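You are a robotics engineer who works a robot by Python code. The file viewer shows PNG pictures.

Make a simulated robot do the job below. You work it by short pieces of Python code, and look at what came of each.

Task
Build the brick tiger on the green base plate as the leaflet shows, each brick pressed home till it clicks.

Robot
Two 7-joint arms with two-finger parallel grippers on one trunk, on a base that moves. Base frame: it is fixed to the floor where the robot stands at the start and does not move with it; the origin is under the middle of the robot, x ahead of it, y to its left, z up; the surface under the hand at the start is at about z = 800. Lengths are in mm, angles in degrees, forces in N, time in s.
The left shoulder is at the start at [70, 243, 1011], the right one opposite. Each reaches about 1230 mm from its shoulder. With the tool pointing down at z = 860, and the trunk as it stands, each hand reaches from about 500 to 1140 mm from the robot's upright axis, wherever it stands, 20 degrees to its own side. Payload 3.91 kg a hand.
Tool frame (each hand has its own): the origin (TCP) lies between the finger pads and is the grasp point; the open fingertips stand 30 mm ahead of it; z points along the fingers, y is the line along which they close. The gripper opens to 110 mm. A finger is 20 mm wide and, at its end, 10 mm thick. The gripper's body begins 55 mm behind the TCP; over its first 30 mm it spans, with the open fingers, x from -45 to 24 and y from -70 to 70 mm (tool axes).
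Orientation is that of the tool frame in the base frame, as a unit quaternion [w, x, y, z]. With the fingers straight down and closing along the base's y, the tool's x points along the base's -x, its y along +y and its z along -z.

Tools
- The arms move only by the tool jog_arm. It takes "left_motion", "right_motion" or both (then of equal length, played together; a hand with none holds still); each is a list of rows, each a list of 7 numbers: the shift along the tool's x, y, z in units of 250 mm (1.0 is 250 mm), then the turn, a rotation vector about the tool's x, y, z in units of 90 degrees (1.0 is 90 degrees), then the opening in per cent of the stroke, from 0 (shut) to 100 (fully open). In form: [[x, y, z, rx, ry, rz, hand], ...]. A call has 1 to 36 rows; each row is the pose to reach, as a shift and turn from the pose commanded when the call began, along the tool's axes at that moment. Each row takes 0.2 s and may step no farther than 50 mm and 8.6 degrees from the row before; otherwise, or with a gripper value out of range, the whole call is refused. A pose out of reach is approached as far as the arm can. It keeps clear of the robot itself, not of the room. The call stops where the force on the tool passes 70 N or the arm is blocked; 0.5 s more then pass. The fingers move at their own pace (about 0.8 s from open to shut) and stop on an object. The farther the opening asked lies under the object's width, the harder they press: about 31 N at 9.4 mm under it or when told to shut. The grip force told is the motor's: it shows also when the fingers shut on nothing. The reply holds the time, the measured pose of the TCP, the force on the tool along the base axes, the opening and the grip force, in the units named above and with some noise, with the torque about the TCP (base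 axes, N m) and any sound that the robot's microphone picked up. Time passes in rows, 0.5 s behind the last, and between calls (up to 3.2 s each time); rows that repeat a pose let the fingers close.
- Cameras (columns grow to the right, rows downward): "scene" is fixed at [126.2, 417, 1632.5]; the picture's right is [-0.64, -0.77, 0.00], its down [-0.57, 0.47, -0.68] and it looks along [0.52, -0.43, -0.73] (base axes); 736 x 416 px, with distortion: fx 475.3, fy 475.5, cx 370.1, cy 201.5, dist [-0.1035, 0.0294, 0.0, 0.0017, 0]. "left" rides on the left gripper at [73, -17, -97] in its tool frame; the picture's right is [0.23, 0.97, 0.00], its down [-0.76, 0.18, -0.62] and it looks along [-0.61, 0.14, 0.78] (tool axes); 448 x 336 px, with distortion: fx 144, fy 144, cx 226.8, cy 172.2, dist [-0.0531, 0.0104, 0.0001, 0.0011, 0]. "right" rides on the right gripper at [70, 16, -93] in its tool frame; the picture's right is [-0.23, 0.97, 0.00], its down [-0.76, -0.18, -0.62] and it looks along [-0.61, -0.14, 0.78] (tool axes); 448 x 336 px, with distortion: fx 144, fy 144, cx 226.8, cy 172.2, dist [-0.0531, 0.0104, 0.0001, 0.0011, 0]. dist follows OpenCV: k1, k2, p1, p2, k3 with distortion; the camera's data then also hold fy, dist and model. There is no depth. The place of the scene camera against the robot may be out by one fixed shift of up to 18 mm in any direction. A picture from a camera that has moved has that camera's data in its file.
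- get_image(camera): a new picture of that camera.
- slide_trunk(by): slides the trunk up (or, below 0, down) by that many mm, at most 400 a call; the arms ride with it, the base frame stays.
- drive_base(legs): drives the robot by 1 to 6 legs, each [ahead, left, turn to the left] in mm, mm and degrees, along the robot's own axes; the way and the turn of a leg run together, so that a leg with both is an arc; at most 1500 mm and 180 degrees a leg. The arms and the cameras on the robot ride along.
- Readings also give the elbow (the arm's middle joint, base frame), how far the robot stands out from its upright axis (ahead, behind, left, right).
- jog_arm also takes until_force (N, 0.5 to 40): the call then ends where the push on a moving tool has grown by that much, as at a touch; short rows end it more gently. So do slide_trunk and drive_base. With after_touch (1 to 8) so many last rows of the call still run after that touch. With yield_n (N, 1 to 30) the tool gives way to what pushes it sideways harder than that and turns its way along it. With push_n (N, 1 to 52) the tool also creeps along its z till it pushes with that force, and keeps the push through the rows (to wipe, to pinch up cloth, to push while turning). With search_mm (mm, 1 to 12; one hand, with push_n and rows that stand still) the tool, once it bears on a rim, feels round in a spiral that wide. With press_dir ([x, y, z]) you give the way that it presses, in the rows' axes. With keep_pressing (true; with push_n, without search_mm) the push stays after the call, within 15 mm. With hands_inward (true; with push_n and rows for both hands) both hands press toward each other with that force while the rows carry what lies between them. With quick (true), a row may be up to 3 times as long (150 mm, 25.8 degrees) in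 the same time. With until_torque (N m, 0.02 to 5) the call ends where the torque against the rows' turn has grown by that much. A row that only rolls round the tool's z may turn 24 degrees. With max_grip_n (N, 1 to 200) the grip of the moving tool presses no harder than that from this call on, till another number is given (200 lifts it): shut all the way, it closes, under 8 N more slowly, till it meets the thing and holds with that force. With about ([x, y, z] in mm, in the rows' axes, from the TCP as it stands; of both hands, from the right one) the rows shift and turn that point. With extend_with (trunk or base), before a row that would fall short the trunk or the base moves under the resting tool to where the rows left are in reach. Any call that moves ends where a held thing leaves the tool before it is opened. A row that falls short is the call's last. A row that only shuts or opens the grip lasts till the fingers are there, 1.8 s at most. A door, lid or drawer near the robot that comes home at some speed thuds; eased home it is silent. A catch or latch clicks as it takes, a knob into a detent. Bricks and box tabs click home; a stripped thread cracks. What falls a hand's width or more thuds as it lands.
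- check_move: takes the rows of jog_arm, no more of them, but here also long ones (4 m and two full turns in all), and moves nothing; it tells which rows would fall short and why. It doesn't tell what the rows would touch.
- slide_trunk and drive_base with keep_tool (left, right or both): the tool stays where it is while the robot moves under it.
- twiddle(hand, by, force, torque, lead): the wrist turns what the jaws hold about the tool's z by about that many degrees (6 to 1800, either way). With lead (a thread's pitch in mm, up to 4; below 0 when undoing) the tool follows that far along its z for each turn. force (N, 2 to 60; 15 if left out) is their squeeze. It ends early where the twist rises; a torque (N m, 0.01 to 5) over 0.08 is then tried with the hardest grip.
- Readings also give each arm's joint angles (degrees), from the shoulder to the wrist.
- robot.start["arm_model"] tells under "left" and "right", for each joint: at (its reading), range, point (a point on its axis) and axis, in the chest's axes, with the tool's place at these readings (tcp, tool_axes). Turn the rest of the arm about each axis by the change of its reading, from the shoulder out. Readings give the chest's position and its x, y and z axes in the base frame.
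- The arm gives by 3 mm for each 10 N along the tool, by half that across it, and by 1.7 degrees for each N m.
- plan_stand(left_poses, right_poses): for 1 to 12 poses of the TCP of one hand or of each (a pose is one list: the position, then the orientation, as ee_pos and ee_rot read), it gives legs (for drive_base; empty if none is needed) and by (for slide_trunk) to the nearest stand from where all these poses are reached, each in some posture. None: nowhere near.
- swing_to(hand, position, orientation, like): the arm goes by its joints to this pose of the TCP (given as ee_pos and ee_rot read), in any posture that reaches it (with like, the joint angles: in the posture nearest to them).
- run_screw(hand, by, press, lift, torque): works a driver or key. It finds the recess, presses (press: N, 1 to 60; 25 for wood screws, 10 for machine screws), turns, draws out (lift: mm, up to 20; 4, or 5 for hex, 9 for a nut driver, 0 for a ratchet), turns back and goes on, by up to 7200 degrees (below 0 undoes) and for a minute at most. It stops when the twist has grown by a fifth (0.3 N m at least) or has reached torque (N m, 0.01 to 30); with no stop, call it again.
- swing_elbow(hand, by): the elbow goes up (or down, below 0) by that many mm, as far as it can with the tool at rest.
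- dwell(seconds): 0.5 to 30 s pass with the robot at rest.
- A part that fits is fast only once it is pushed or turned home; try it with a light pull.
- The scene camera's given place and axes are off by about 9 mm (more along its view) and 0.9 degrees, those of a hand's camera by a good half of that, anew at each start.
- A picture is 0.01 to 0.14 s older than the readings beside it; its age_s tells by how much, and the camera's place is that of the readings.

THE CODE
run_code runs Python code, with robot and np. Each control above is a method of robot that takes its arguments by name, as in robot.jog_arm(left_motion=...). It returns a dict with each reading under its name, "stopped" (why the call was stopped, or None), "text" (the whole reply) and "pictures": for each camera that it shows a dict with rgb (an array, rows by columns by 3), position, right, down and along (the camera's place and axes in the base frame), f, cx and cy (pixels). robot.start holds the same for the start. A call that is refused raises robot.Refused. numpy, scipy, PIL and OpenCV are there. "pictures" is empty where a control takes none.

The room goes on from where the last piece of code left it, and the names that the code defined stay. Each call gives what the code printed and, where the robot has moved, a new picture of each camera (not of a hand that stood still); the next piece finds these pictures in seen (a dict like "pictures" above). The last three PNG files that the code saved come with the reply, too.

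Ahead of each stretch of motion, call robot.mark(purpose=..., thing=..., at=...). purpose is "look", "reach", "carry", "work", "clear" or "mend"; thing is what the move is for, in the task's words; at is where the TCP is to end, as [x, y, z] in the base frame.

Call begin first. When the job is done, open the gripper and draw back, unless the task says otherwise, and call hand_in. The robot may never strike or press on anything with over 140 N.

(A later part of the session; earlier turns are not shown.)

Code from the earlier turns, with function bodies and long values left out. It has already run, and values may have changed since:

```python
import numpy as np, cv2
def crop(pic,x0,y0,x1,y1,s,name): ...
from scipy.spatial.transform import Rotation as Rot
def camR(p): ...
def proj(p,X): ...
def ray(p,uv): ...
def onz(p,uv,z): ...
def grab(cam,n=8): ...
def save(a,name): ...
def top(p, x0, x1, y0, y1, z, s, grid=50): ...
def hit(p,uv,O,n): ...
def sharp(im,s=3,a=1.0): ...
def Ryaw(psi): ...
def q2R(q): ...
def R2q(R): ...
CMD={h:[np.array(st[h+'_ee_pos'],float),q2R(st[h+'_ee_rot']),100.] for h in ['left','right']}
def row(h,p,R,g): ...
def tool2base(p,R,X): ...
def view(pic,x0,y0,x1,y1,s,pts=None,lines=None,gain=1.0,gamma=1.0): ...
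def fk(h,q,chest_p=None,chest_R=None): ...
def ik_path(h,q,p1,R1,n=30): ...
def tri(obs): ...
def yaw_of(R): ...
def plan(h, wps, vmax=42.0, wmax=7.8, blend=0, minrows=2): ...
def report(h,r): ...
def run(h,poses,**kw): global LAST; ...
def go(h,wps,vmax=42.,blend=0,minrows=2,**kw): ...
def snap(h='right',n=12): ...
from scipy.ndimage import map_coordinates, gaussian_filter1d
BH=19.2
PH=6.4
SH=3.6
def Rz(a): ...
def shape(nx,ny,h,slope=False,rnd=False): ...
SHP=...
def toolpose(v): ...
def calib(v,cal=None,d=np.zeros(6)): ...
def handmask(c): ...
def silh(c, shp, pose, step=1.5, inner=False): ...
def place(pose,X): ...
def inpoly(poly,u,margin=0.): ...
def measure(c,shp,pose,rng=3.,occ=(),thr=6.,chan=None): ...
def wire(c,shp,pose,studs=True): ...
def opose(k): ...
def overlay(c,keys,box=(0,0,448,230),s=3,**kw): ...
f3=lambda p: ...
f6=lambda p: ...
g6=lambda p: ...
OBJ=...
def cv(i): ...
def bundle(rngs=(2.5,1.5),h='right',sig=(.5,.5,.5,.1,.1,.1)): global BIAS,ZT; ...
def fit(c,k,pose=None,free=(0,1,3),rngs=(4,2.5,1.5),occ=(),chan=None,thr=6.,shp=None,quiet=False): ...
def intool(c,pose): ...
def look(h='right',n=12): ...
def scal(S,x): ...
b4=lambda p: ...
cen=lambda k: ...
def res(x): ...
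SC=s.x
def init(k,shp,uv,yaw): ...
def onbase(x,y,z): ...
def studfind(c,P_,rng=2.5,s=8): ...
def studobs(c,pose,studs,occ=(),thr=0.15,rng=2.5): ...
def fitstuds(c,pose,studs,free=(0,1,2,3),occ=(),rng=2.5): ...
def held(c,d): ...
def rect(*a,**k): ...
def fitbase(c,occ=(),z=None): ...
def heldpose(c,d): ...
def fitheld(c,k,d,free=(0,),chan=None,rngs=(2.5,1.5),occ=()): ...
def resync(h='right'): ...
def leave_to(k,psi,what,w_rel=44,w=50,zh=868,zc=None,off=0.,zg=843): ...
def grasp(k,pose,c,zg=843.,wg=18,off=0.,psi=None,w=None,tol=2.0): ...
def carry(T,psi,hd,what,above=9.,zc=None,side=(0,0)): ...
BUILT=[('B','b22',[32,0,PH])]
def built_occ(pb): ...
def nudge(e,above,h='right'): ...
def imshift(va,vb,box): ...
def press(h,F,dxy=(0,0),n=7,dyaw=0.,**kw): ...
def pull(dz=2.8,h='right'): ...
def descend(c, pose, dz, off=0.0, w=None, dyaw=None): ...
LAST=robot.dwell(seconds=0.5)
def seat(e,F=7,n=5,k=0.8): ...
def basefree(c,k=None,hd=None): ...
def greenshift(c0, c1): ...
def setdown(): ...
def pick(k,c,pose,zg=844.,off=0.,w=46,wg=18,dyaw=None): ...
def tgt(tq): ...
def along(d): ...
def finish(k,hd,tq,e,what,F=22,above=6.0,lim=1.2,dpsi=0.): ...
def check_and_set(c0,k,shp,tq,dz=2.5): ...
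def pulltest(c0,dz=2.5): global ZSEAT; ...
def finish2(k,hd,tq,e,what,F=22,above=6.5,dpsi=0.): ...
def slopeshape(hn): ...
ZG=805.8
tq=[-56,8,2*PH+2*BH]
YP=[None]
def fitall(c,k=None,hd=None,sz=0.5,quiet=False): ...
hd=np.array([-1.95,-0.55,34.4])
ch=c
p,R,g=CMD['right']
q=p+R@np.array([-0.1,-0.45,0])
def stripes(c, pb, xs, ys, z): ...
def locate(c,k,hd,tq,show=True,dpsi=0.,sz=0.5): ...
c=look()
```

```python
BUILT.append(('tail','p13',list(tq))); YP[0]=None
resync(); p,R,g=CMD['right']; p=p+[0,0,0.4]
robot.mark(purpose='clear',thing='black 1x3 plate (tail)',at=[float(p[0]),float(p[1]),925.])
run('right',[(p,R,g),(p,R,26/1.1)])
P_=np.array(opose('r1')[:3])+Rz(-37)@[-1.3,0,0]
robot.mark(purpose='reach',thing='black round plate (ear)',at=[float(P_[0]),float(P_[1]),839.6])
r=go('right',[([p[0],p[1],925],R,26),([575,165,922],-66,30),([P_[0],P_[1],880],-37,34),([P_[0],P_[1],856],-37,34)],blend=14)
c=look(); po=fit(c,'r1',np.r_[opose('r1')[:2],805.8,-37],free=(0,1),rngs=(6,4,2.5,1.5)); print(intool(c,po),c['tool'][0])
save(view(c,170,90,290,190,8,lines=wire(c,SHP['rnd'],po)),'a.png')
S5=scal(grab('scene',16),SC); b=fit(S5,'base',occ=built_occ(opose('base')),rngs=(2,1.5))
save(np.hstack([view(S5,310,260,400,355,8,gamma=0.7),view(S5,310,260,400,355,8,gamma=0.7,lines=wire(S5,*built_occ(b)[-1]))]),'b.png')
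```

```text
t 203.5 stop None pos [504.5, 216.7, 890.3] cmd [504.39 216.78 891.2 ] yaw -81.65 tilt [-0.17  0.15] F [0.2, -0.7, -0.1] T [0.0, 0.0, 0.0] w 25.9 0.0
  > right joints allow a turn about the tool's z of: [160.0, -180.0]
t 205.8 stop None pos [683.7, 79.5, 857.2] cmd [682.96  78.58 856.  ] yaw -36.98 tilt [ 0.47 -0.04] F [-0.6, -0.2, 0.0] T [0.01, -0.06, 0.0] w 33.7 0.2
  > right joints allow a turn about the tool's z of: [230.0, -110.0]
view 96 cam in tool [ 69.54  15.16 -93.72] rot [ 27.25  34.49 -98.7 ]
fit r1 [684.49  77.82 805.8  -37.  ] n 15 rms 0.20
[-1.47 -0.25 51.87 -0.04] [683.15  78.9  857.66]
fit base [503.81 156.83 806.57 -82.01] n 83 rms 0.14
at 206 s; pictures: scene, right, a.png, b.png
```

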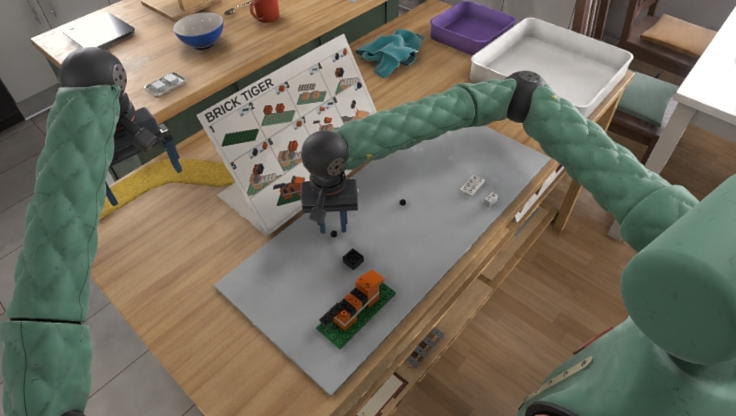

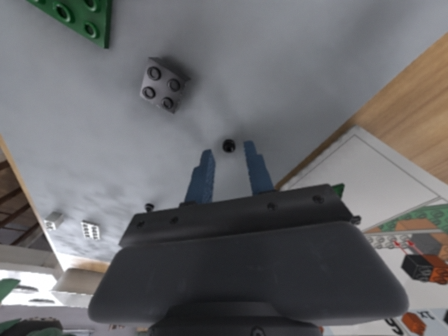

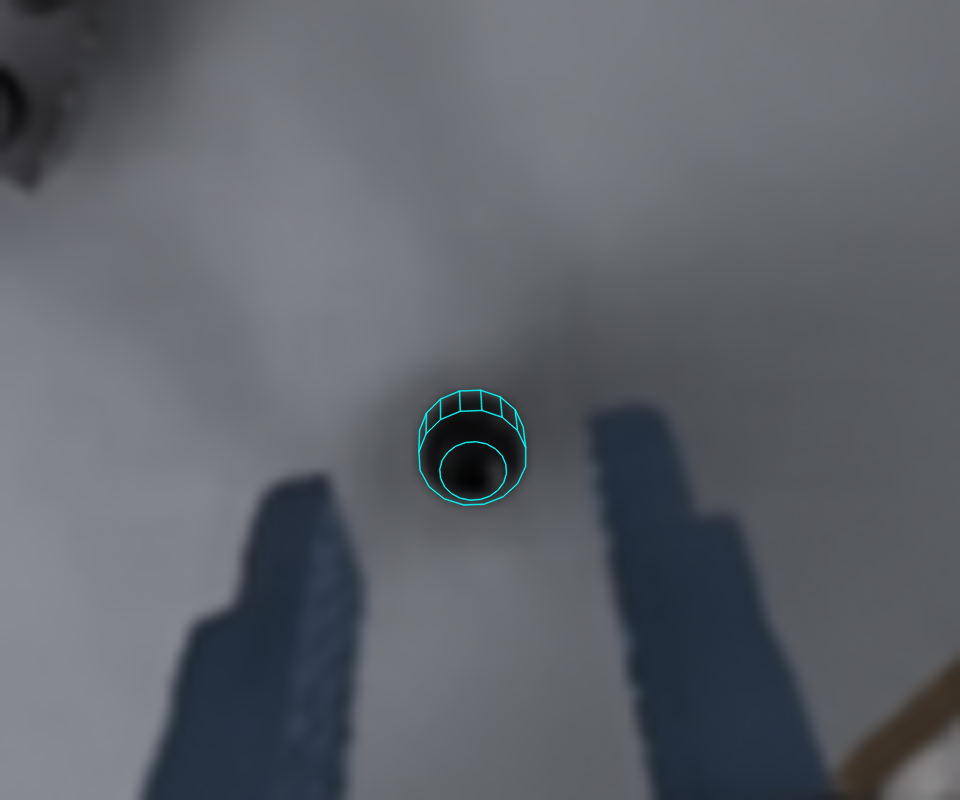

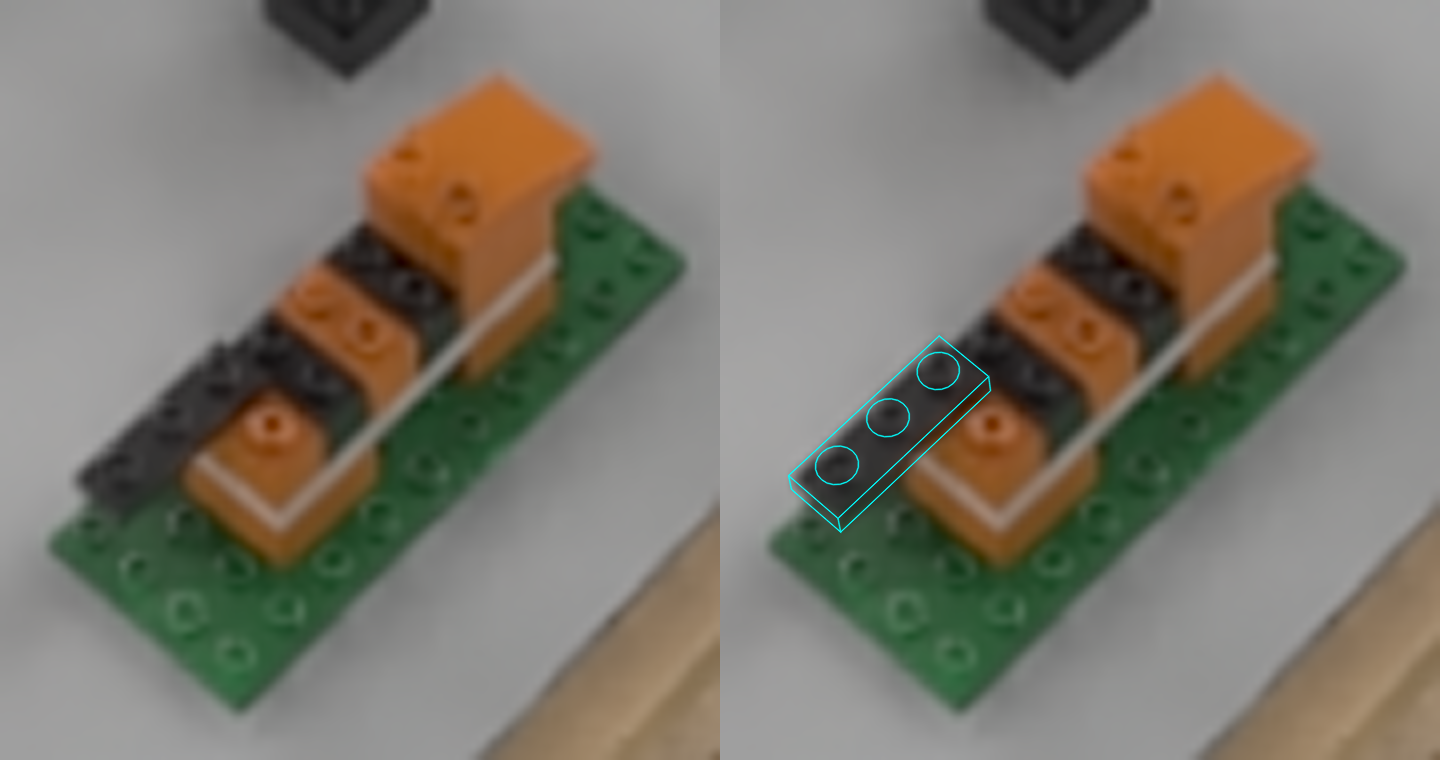

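```python
CMD['right'][1]=Rot.from_matrix([CMD['right'][1],c['tool'][1]]).mean().as_matrix()
def pickr(k,c,pose,zg=839.8,off=-1.3):
    descend(c,pose,c['tool'][0][2]-zg,off=off,w=30,dyaw=0)
    c=look(); pb=fit(c,k,np.r_[pose[:2],ZG,pose[3]],free=(0,1)); d=intool(c,pb); print('in tool',d); z1=c['tool'][0][2]; c1=c
    if abs(d[0]-off)>2.0 or abs(d[1])>3 or LAST['right_force'][2]>2.5:
        save(view(c,170,90,290,190,8,lines=wire(c,SHP[OBJ[k][0]],pb)),'a.png'); raise Exception('not in place')
    p,R,g=CMD['right']; run('right',[(p,R,3/1.1)])
    c=look(); depth=(c['tool'][0][2]*2+z1+zg)/4-ZG
    hd=fitheld(c,k,[d[0],-0.4,depth])
    save(np.hstack([view(c1,200,125,260,185,12,lines=wire(c1,SHP['rnd'],pb),gamma=0.7),view(c,200,125,260,185,12,lines=wire(c,SHP['rnd'],heldpose(c,hd)),gamma=0.7)]),'b.png')
    return c,hd
c,hd=pickr('r1',c,po); cg=c
tq=[24,8,2*PH+3*BH]; OBJ['base'][1]=[503.8,158,0,-81.95]
T=tgt(tq); print(robot.check_move(right_motion=[row('right',T+[0,0,66],Ryaw(8),3),row('right',T+[0,0,30],Ryaw(8),3)])['text'])
r=carry(T,8.05,hd,'black round plate (ear)',above=12,zc=938)
c=look(); fitheld(c,'r1',hd); e=locate(c,'r1',hd,tq,dpsi=90); print(r['right_joint angles'])
```

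```text
t 206.8 stop None pos [682.0, 79.0, 839.4] cmd [683.62  78.76 838.14] yaw -36.83 tilt [-0.07  0.14] F [-1.7, 0.3, 2.1] T [-0.04, 0.06, -0.02] w 31.0 0.6
  > right joints allow a turn about the tool's z of: [230.0, -110.0]
view 97 cam in tool [ 70.6  17.  -93. ] rot [ 27.33  34.48 -98.73]
fit r1 [683.67  78.06 805.8  -37.  ] n 15 rms 0.20
in tool [-2.63  0.06 33.71 -0.18]
t 207.6 stop None pos [682.4, 79.0, 839.3] cmd [683.62  78.76 838.14] yaw -37.09 tilt [-0.18  0.18] F [0.9, -0.2, 1.7] T [0.01, 0.01, -0.02] w 14.8 30.9
  > right joints allow a turn about the tool's z of: [230.0, -110.0]
view 98 cam in tool [ 70.11  16.81 -91.98] rot [ 27.32  34.52 -98.63]
held r1 [-2.02 -0.4  33.49] 4 rms 0.13 front/back 0.01 nan
every row is in reach
t 209.9 stop None pos [512.1, 137.0, 922.6] cmd [513.02 135.47 921.39] yaw 8.02 tilt [-0.02  0.23] F [0.0, -0.2, 0.0] T [-0.02, 0.02, 0.04] w 14.8 31.1
  > right joints allow a turn about the tool's z of: [320.0, -90.0]
view 99 cam in tool [ 70.82  17.22 -92.05] rot [ 27.27  34.58 -98.8 ]
held r1 [-1.61 -0.4  33.49] 4 rms 0.35 front/back -0.04 nan
base [504.99 160.46 805.98 -82.05] edges 112 studs 17 rms 0.13
target in tool [-4.95 -0.1  45.87 -0.02] error [-2.92  0.3  12.38 -0.02]
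[95.0, 15.7, -81.0, 120.4, -81.2, 96.2, -82.6]
at 210 s; pictures: scene, right, b.png, a.png
```

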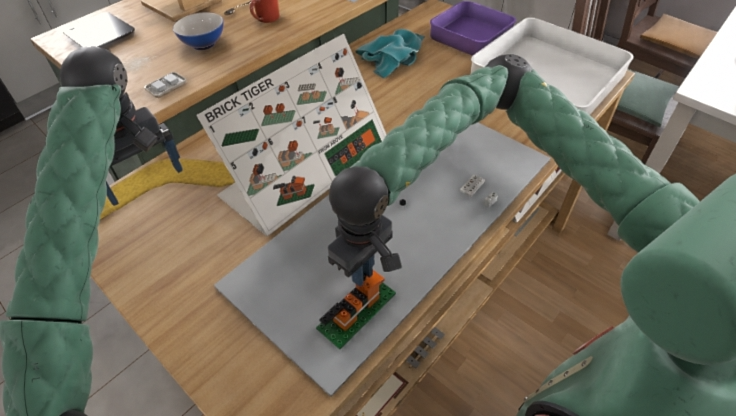

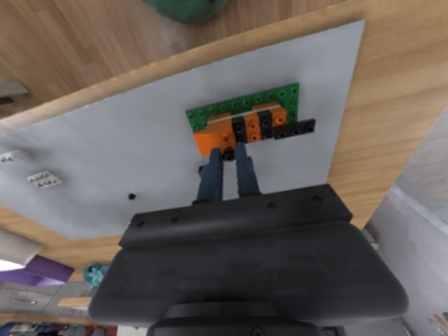

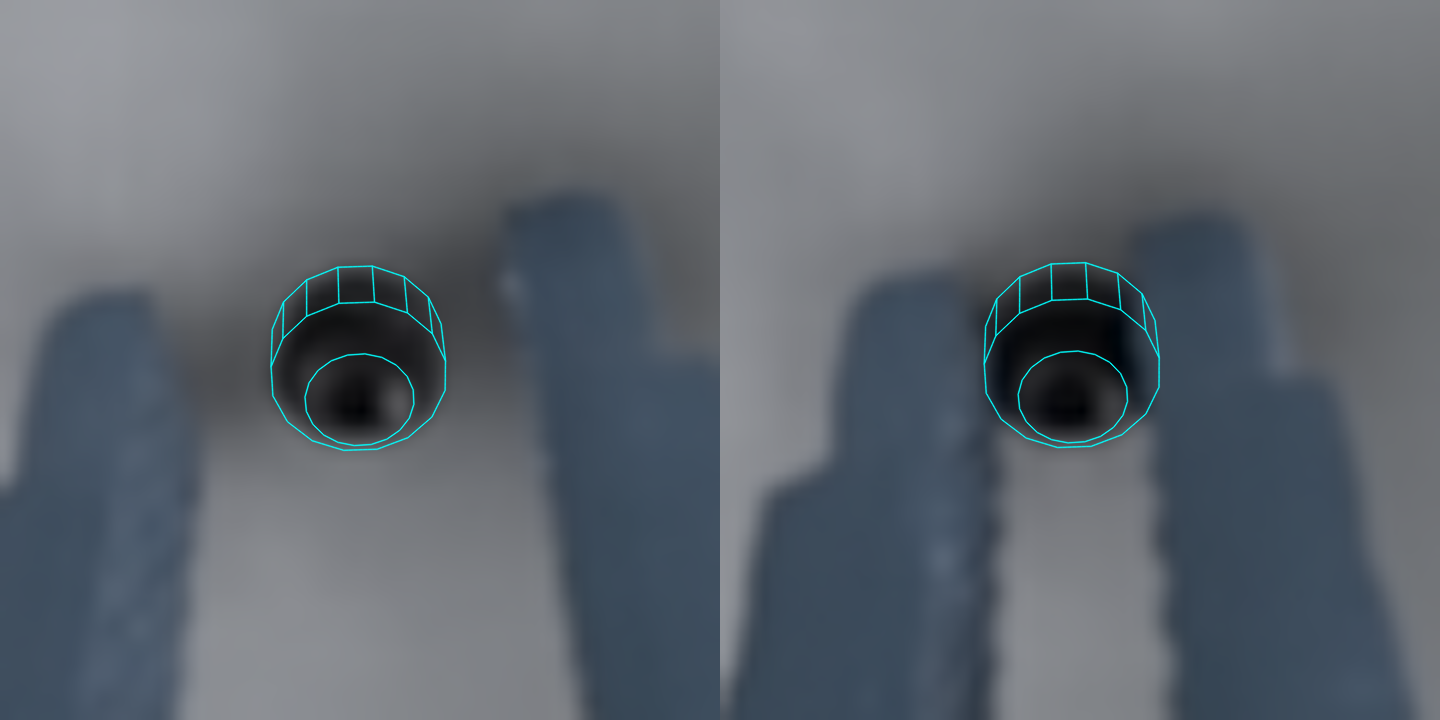

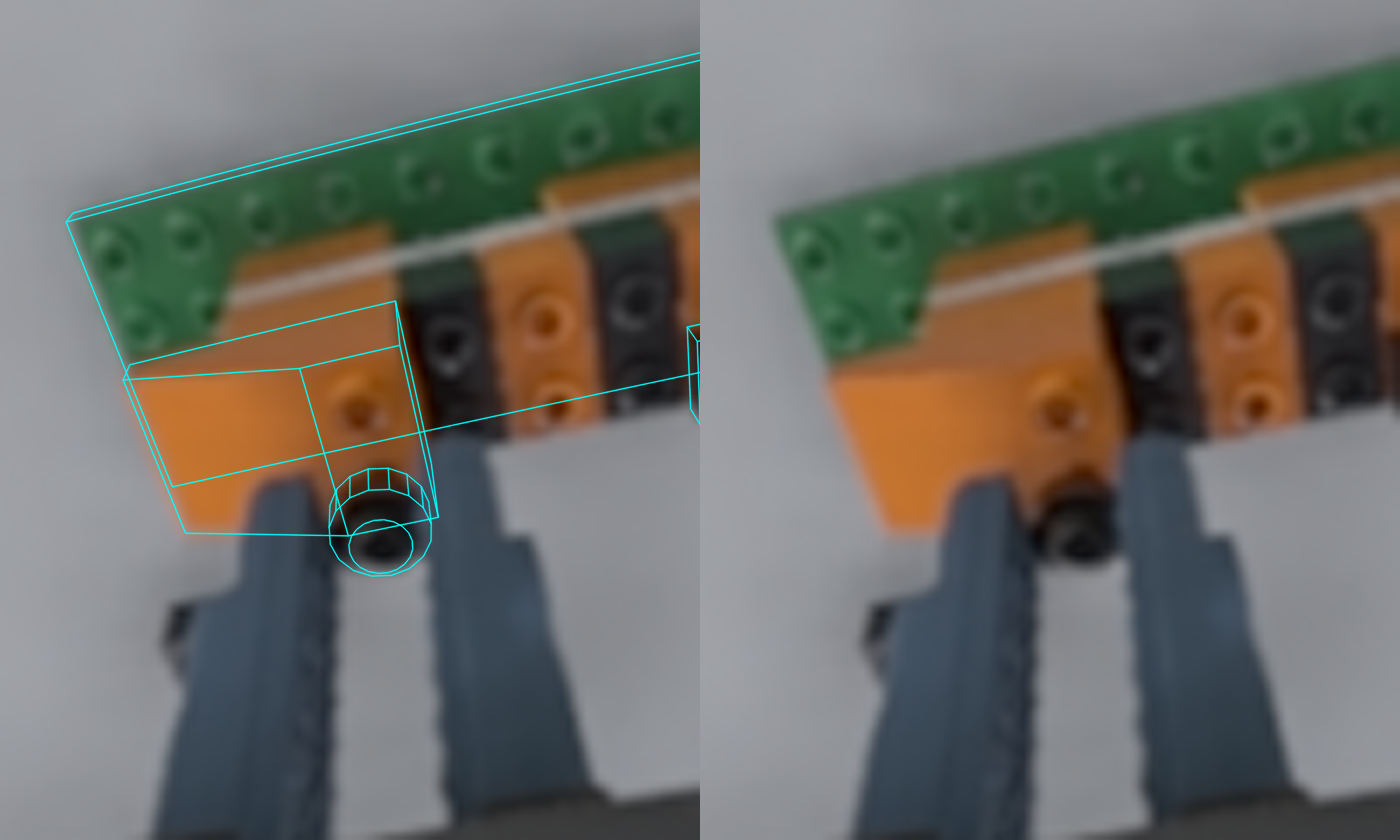

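```python
hd=np.array([-2.0,-0.4,33.15])
def local(c):
    pb=fitall(c,quiet=True); o=[]
    for q in ([24,-8,2*PH+3*BH],[8,-8,2*PH+2*BH],[-8,-8,2*PH+2*BH],[-8,8,2*PH+2*BH]):
        P_=place(pb,np.array(q)+[0,0,SH+0.5]); Q,sc=studfind(c,P_,1.5); o.append(np.r_[(c['tool'][1].T@(Q-P_))[:2],sc])
    t=np.r_[place(pb,[40,0,2*PH+2*BH]),pb[3]]
    print('stud offsets in tool',np.array(o).tolist() and np.round(o,2).tolist())
e=locate(c,'r1',hd,tq,dpsi=90); local(c)
nudge(e*[0.9,0.9,1,0],6.2)
c=look(); e=locate(c,'r1',hd,tq,dpsi=90); local(c)
```

```text
base [504.98 160.46 806.   -82.06] edges 112 studs 17 rms 0.13
target in tool [-4.93 -0.1  45.85 -0.02] error [-2.93  0.3  12.7  -0.02]
stud offsets in tool [[0.35, -0.71, 0.44], [0.05, -0.37, 0.35], [-0.25, -0.03, 0.48], [-0.12, -0.02, 0.44]]
t 210.5 stop None pos [514.4, 137.0, 916.2] cmd [515.6  136.1  914.89] yaw 8.02 tilt [-0.02  0.23] F [0.2, 0.4, -0.1] T [0.02, 0.05, 0.0] w 14.8 30.9
  > right joints allow a turn about the tool's z of: [260.0, -80.0]
view 100 cam in tool [ 69.23  14.88 -92.66] rot [ 27.36  34.59 -98.83]
base [505.38 159.6  806.6  -82.09] edges 117 studs 17 rms 0.15
target in tool [-2.05  0.45 39.18 -0.05] error [-0.05  0.85  6.03 -0.05]
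stud offsets in tool [[0.24, -0.85, 0.48], [0.3, -0.34, 0.27], [-0.21, -0.28, 0.57], [0.02, -0.12, 0.43]]
at 210 s; pictures: scene, right, a.png
```

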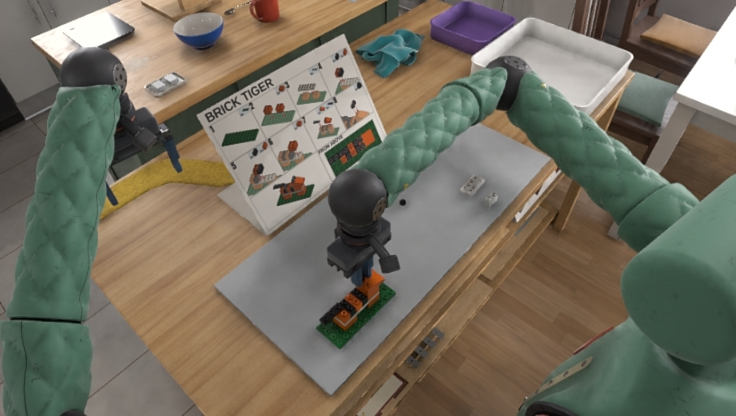

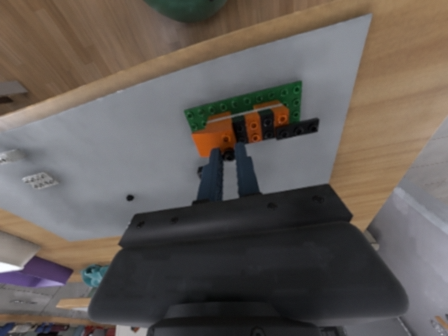

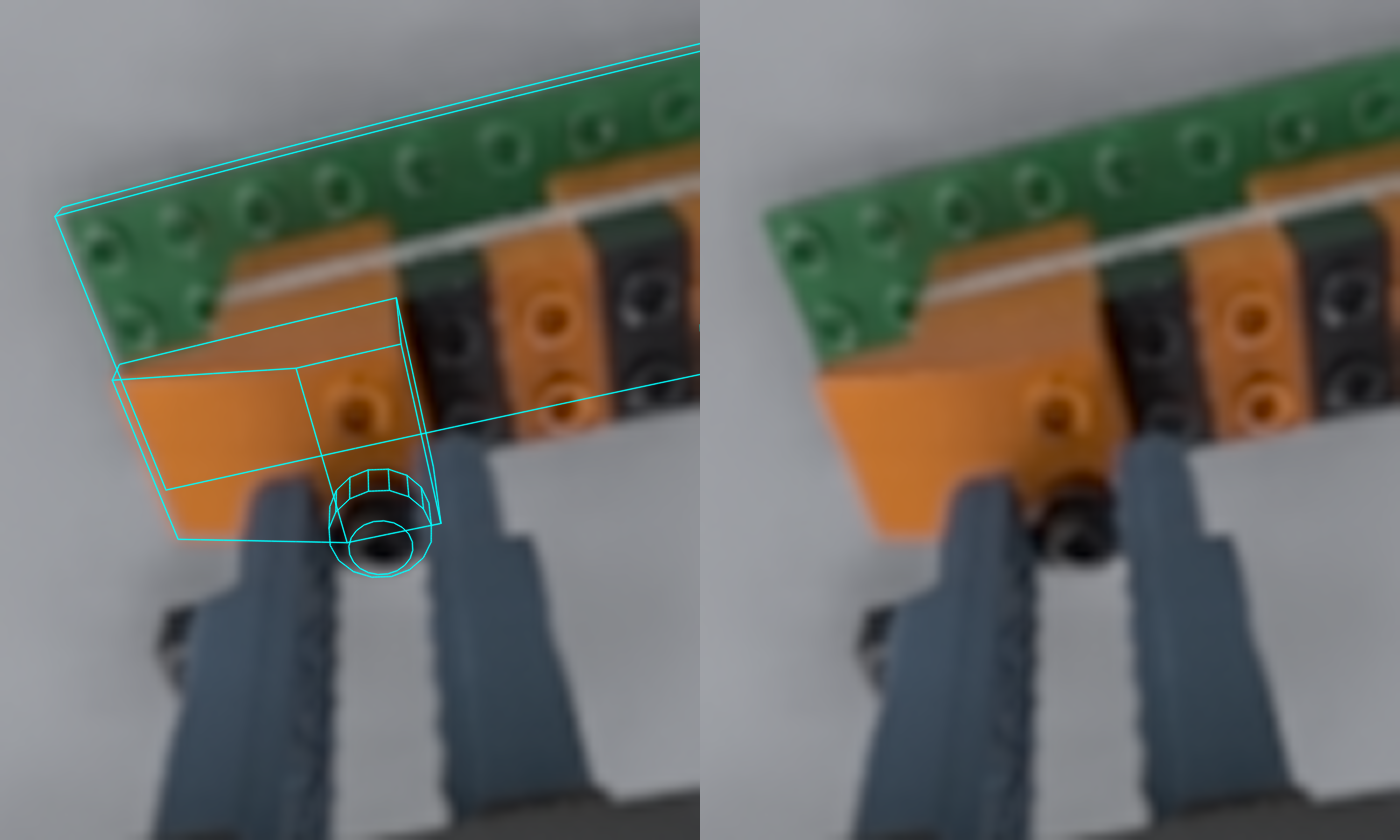

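```python
robot.mark(purpose='work',thing='black round plate (ear)',at=[float(x) for x in tgt(tq)-CMD['right'][1]@hd])
ch=c
p,R,g=CMD['right']; q=p+R@np.array([0.0,0.35,0])
r=run('right',[(q-[0,0,dz],R,g) for dz in (1.0,2.4,3.8)])
c=look(); e=locate(c,'r1',hd,tq,dpsi=90); local(c); print('held shift',imshift(ch,c,(223,150,236,164)))
```

```text
t 211.4 stop None pos [515.6, 137.4, 912.7] cmd [515.55 136.45 911.09] yaw 8.02 tilt [-0.02  0.34] F [-0.6, 0.2, 2.2] T [0.04, 0.0, -0.02] w 14.8 31.0
  > right joints allow a turn about the tool's z of: [260.0, -80.0]
view 101 cam in tool [ 69.84  15.66 -92.44] rot [ 27.33  34.67 -98.66]
base [506.27 159.46 806.42 -81.89] edges 119 studs 17 rms 0.15
target in tool [-2.01 -0.39 35.77  0.07] error [-0.01  0.01  2.62  0.07]
stud offsets in tool [[0.37, -0.83, 0.33], [0.05, -0.37, 0.38], [-0.35, -0.18, 0.51], [-0.25, -0.03, 0.42]]
held shift (array([-0.06, -0.  ]), 0.996)
at 211 s; pictures: scene, right, a.png
```

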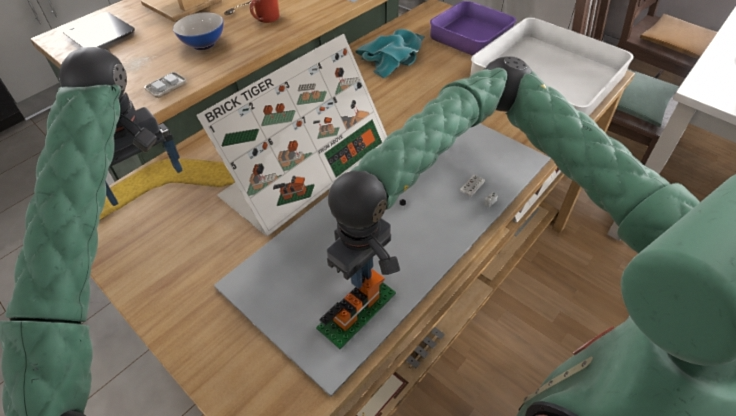

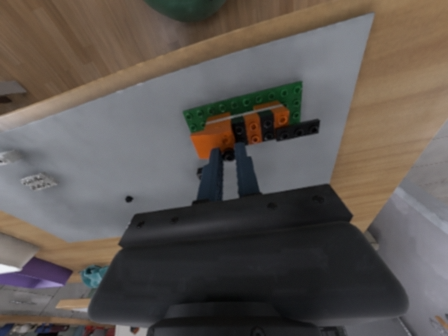

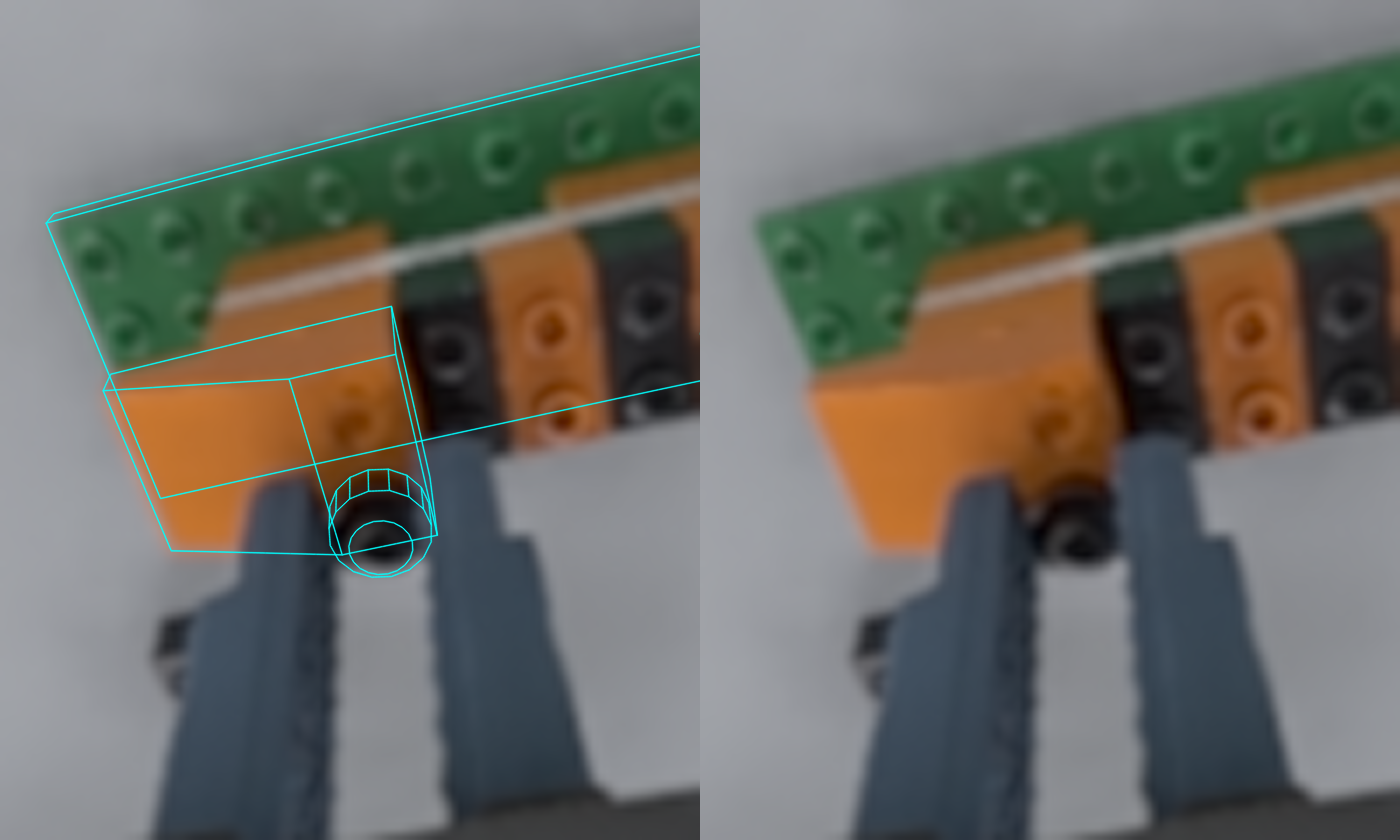

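```python
r=press('right',12,n=5)
c=look(); e=locate(c,'r1',hd,tq,dpsi=90); print('held shift',imshift(ch,c,(223,150,236,164)))
```

```text
t 212.6 stop None pos [516.3, 135.5, 909.4] cmd [515.55 136.45 911.09] yaw 8.02 tilt [ 0.01 -0.11] F [1.0, -1.6, 12.1] T [-0.07, 0.04, -0.02] w 14.8 31.1
  > right joints allow a turn about the tool's z of: [260.0, -80.0]
  > heard: click
view 102 cam in tool [ 70.18  17.89 -93.23] rot [ 27.71  34.56 -98.79]
base [506.84 158.54 806.47 -81.9 ] edges 121 studs 17 rms 0.14
target in tool [-2.03 -0.51 32.87  0.09] error [-0.03 -0.11 -0.28  0.09]
held shift (array([-0.07, -0.04]), 0.997)
at 213 s; pictures: scene, right, a.png
```

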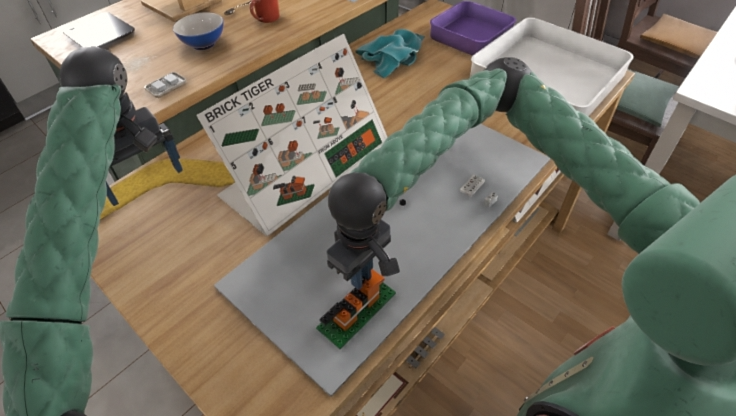

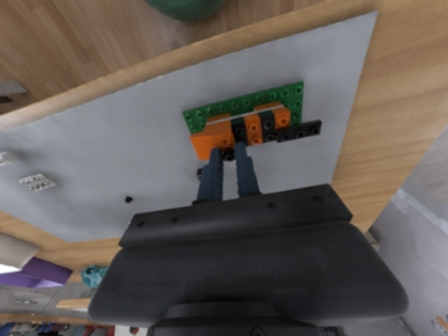

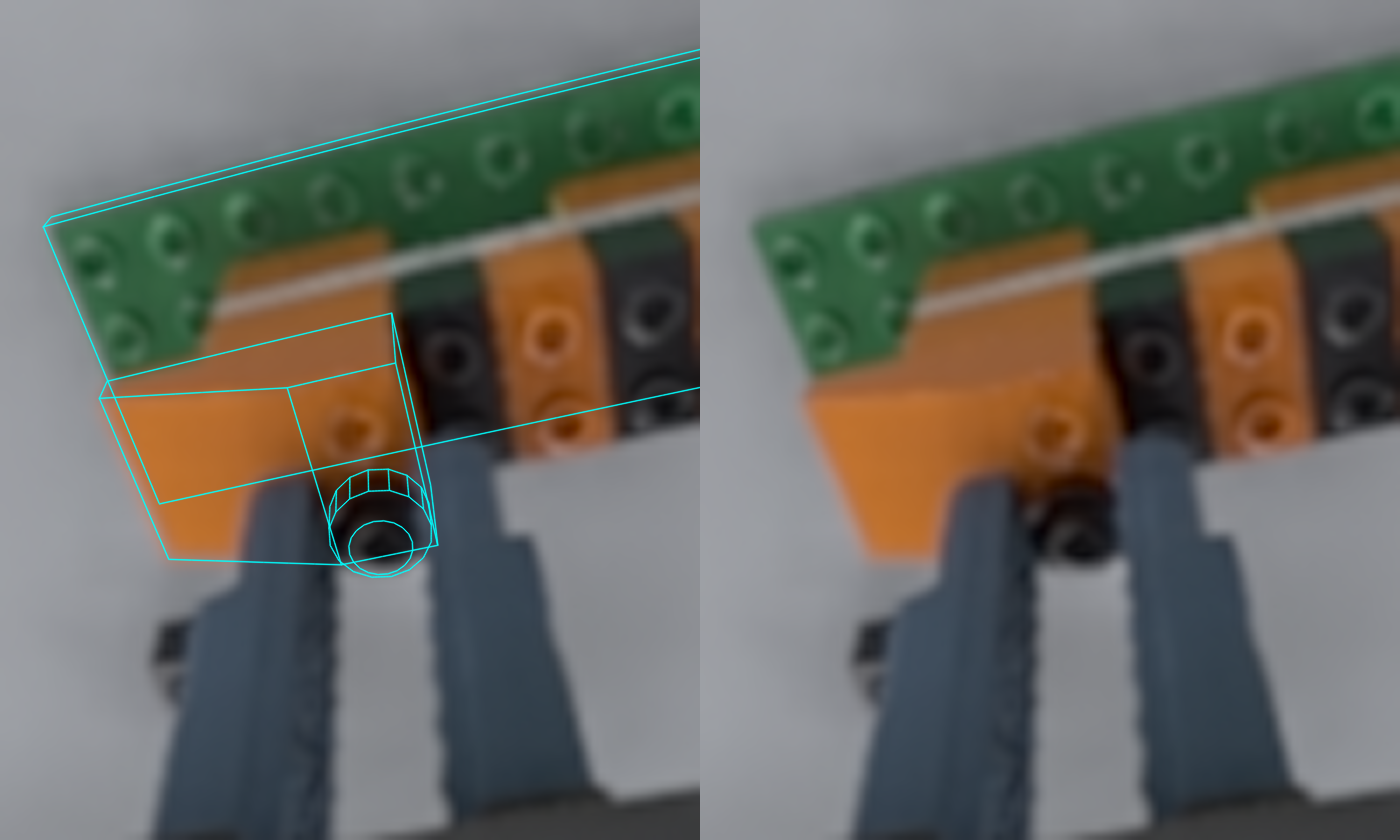

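```python
BUILT.append(('r1','rnd',list(tq)))
def release(w,what):
    p,R,g=CMD['right']; p=p+[0,0,0.29*max(0,LAST['right_force'][2])]
    robot.mark(purpose='clear',thing=what,at=[float(p[0]),float(p[1]),float(p[2]+25)])
    return run('right',[(p,R,g),(p,R,g),(p,R,w/1.1)])
release(26,'black round plate (ear)')
p,R,g=CMD['right']
P_=np.array(opose('r2')[:3])+Rz(8)@[-1.3,0,0]
robot.mark(purpose='reach',thing='black round plate (second ear)',at=[float(P_[0]),float(P_[1]),840.])
r=go('right',[([p[0],p[1],936],R,26),([550,77,934],8,30),([P_[0],P_[1],880],8,34),([P_[0],P_[1],856],8,34)],blend=12)
c=look(); po=fit(c,'r2',np.r_[opose('r2')[:2],805.8,8],free=(0,1),rngs=(6,4,2.5,1.5)); print(intool(c,po),c['tool'][0])
save(view(c,170,90,290,190,8,lines=wire(c,SHP['rnd'],po)),'a.png')
```

```text
t 213.7 stop None pos [515.8, 138.0, 907.5] cmd [515.55 136.45 909.16] yaw 8.02 tilt [-0.11 -0.12] F [-0.3, 0.4, -0.1] T [0.01, 0.01, -0.01] w 25.7 0.1
  > right joints allow a turn about the tool's z of: [260.0, -90.0]
t 216.1 stop None pos [650.8, -99.9, 854.5] cmd [ 651.91 -100.18  856.  ] yaw 8.02 tilt [-0.24  0.1 ] F [-0.5, 0.2, 0.1] T [0.02, -0.04, 0.0] w 33.9 0.0
  > right joints allow a turn about the tool's z of: [280.0, -60.0]
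view 103 cam in tool [ 69.61  15.42 -91.4 ] rot [ 27.35  34.59 -98.73]
fit r2 [654.29 -98.98 805.8    8.  ] n 15 rms 0.35
[-3.84  1.04 48.04 -0.01] [ 650.85 -100.58  853.85]
at 216 s; pictures: scene, right, a.png
```

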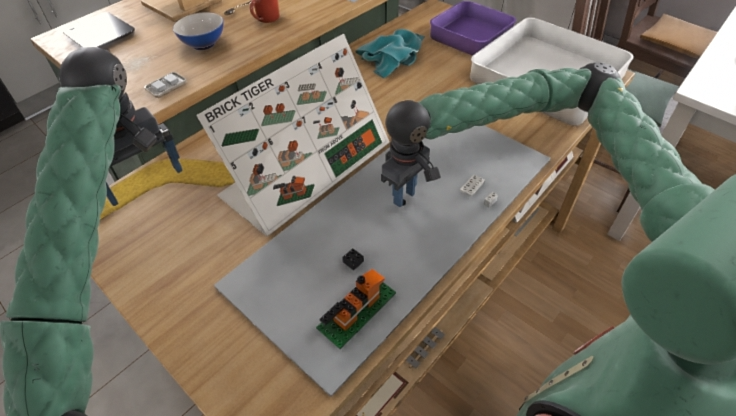

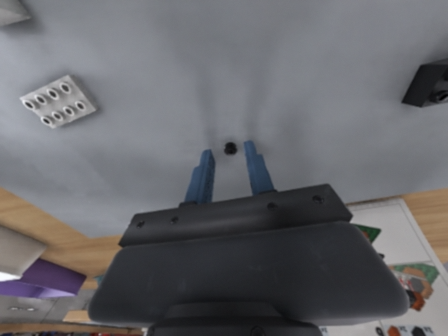

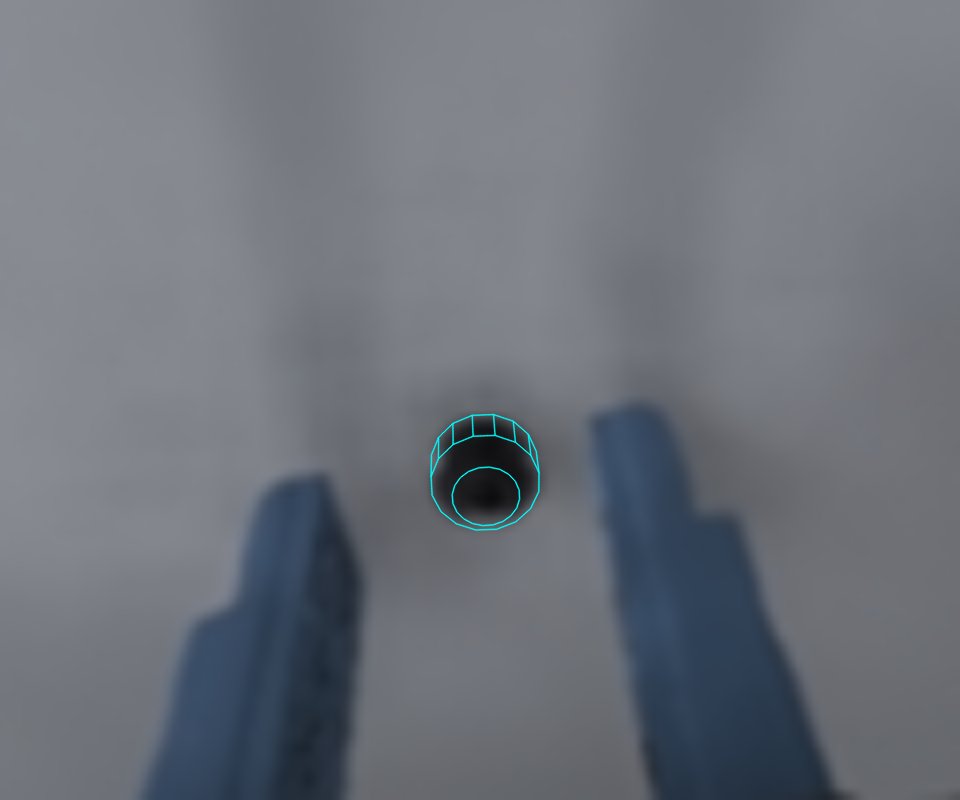

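```python
c,hd=pickr('r2',c,po,zg=840.0,off=-2.2); cg=c
tq=[24,-8,2*PH+3*BH]; OBJ['base'][1]=[506,159.3,0,-81.95]
r=carry(tgt(tq),8.05,hd,'black round plate (second ear)',above=13,zc=940,side=(-2.5,-0.35))
c=look(); fitheld(c,'r2',hd); e=locate(c,'r2',hd,tq,dpsi=90)
```

```text
t 217.3 stop None pos [651.6, -97.6, 840.4] cmd [653.09 -98.28 842.15] yaw 8.02 tilt [-0.34 -0.02] F [0.2, 0.2, -0.9] T [-0.01, -0.02, -0.05] w 30.8 0.1
  > right joints allow a turn about the tool's z of: [280.0, -60.0]
view 104 cam in tool [ 70.06  16.3  -91.28] rot [ 27.47  34.6  -98.71]
fit r2 [653.48 -98.2  805.8    8.  ] n 14 rms 0.18
in tool [-2.19 -0.65 33.91 -0.03]
t 218.1 stop None pos [652.0, -97.7, 839.9] cmd [653.09 -98.28 842.15] yaw 7.91 tilt [-0.02  0.34] F [-0.3, 0.3, -0.6] T [0.04, 0.02, 0.01] w 14.9 31.5
  > right joints allow a turn about the tool's z of: [280.0, -60.0]
view 105 cam in tool [ 69.97  15.53 -92.94] rot [ 27.43  34.48 -98.64]
held r2 [-1.84 -0.4  34.14] 4 rms 0.11 front/back 0.00 nan
t 220.5 stop None pos [494.5, 135.9, 922.0] cmd [497.06 134.2  923.04] yaw 8.02 tilt [-0.02  0.34] F [0.6, 0.0, -1.1] T [-0.01, 0.0, -0.02] w 14.9 30.7
  > right joints allow a turn about the tool's z of: [320.0, -90.0]
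view 106 cam in tool [ 69.23  15.67 -92.44] rot [ 27.37  34.42 -98.89]
held r2 [-1.58 -0.4  34.14] 3 rms 0.18 front/back 0.02 nan
base [504.29 159.72 806.36 -82.06] edges 110 studs 15 rms 0.14
target in tool [-4.96 -1.58 45.04 -0.01] error [-3.11 -1.18 10.91 -0.01]
at 221 s; pictures: scene, right, b.png, a.png
```

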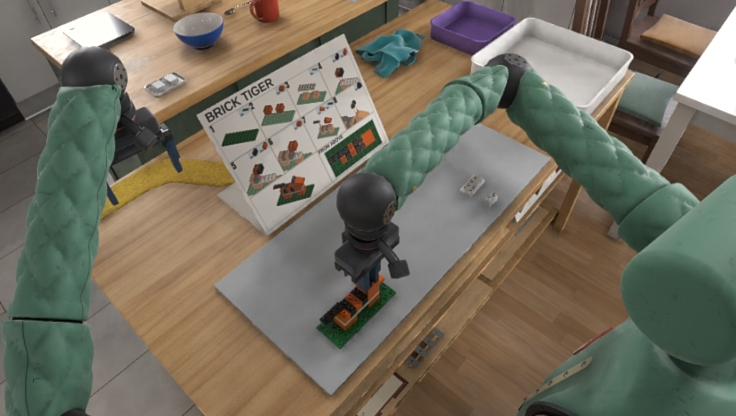

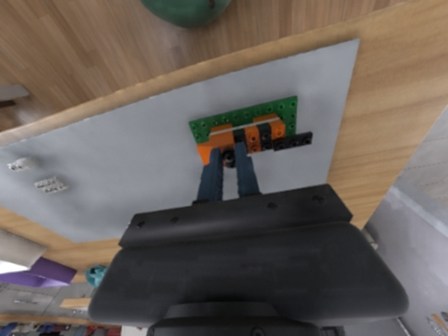

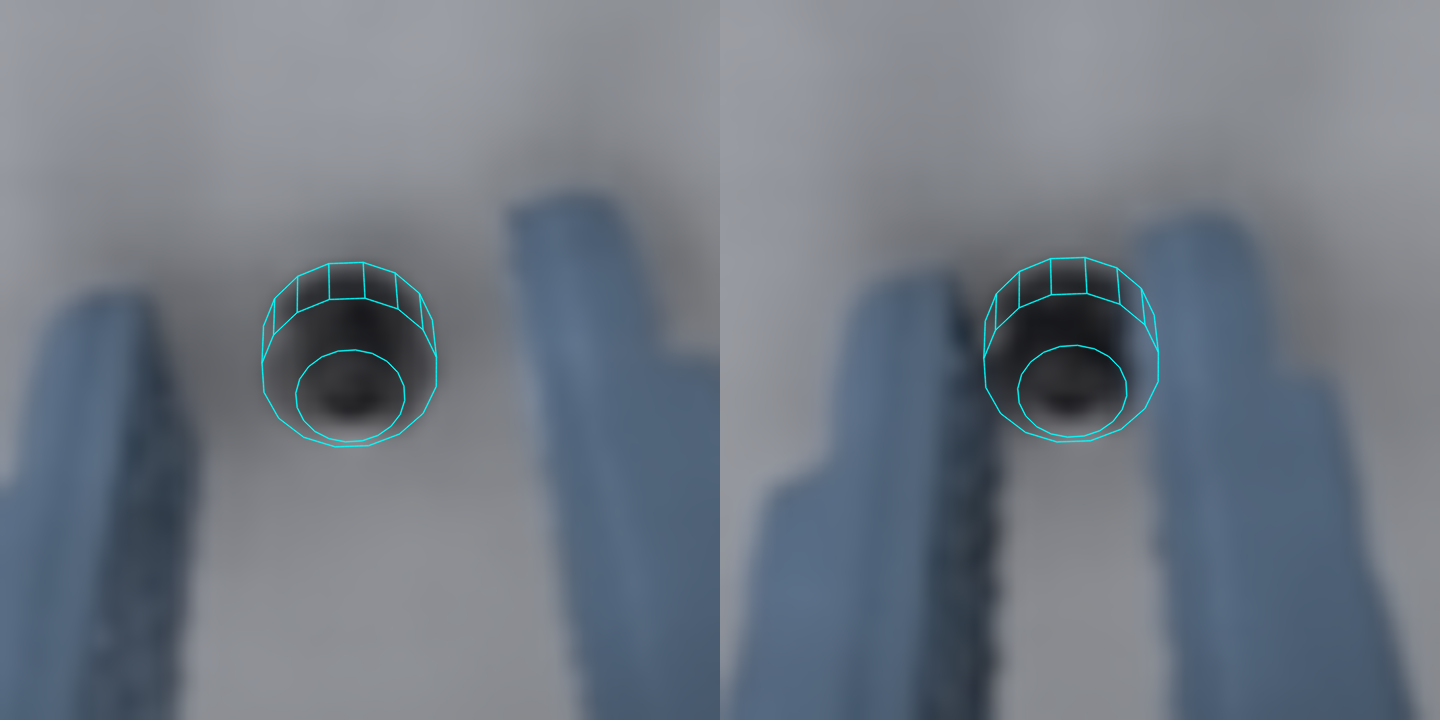

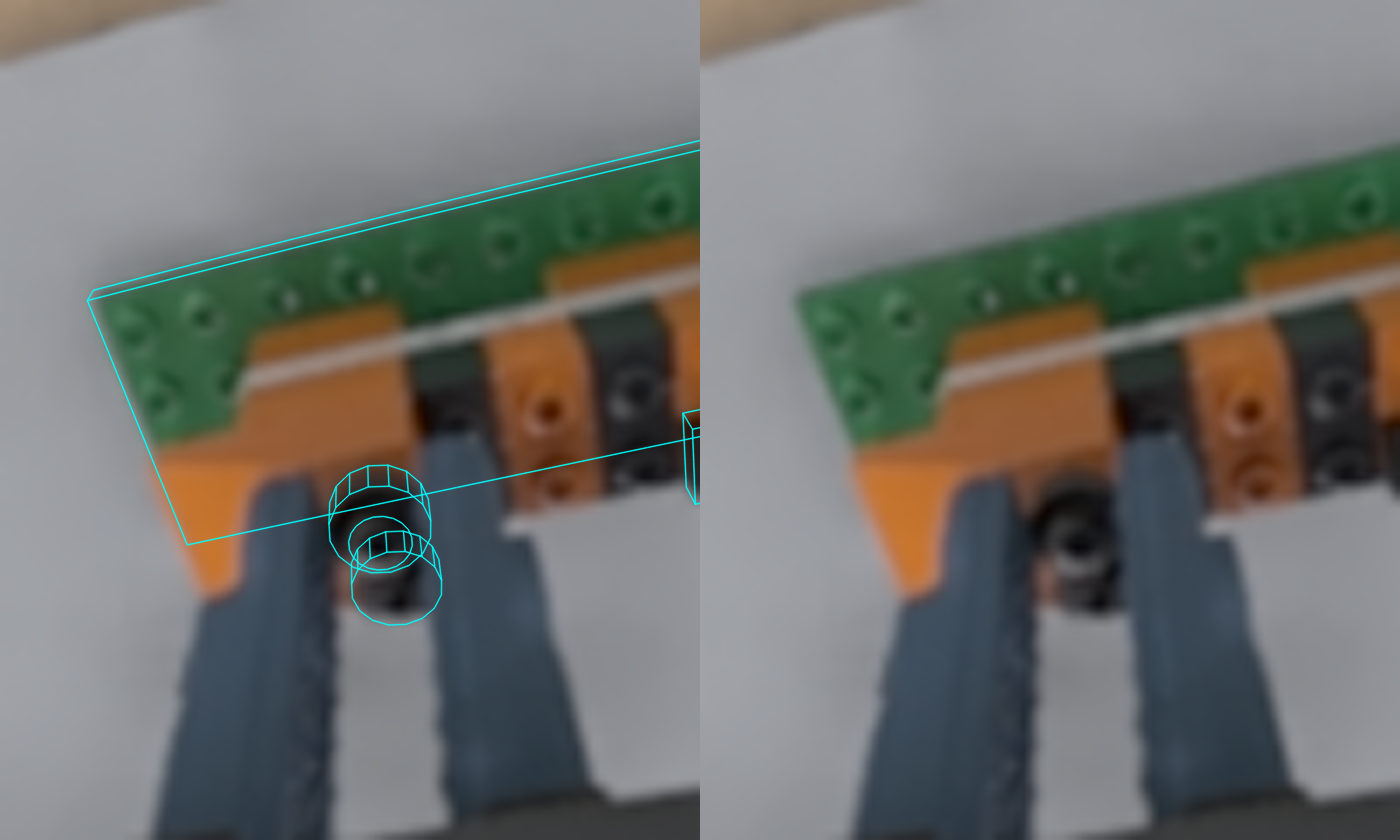

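```python
hd=np.array([-1.9,-0.5,33.6])
e=locate(c,'r2',hd,tq,dpsi=90)
nudge(e*[0.85,0.8,1,0],5.9)
c=look(); e=locate(c,'r2',hd,tq,dpsi=90); ch=c
if np.hypot(e[0],e[1])<1.3 and LAST['right_force'][2]<2:
    robot.mark(purpose='work',thing='black round plate (second ear)',at=[float(x) for x in tgt(tq)-CMD['right'][1]@hd])
    p,R,g=CMD['right']; q=p+R@np.array([e[0],e[1],0])*0.65; D=e[2]-2.3
    r=run('right',[(q-[0,0,dz*D],R,g) for dz in (0.2,0.6,1)])
    c=look(); e=locate(c,'r2',hd,tq,dpsi=90); print('held shift',imshift(ch,c,(223,150,236,162)))
```

```text
base [504.29 159.71 806.37 -82.06] edges 110 studs 15 rms 0.14
target in tool [-4.95 -1.58 45.03 -0.01] error [-3.05 -1.08 11.43 -0.01]
t 221.1 stop None pos [498.7, 135.3, 917.1] cmd [499.75 133.71 917.5 ] yaw 8.02 tilt [-0.14  0.33] F [0.8, -0.2, -0.3] T [0.02, 0.01, 0.02] w 14.9 31.1
  > right joints allow a turn about the tool's z of: [320.0, -90.0]
view 107 cam in tool [ 70.05  15.47 -92.9 ] rot [ 27.46  34.65 -98.69]
base [505.29 158.9  806.71 -82.04] edges 113 studs 15 rms 0.16
target in tool [-2.04 -1.11 40.13 -0.07] error [-0.14 -0.61  6.53 -0.07]
t 222.1 stop None pos [500.1, 133.9, 913.6] cmd [499.9  133.33 913.27] yaw 8.02 tilt [-0.14  0.33] F [0.2, 0.1, 2.7] T [0.01, -0.01, -0.03] w 14.9 31.2
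  > right joints allow a turn about the tool's z of: [320.0, -90.0]
view 108 cam in tool [ 70.36  16.83 -92.49] rot [ 27.44  34.6  -98.76]
base [506.02 158.86 806.54 -82.  ] edges 116 studs 15 rms 0.14
target in tool [-1.78 -0.36 36.57  0.  ] error [0.12 0.14 2.97 0.  ]
held shift (array([-0.08,  0.12]), 0.987)
at 222 s; pictures: scene, right, a.png
```

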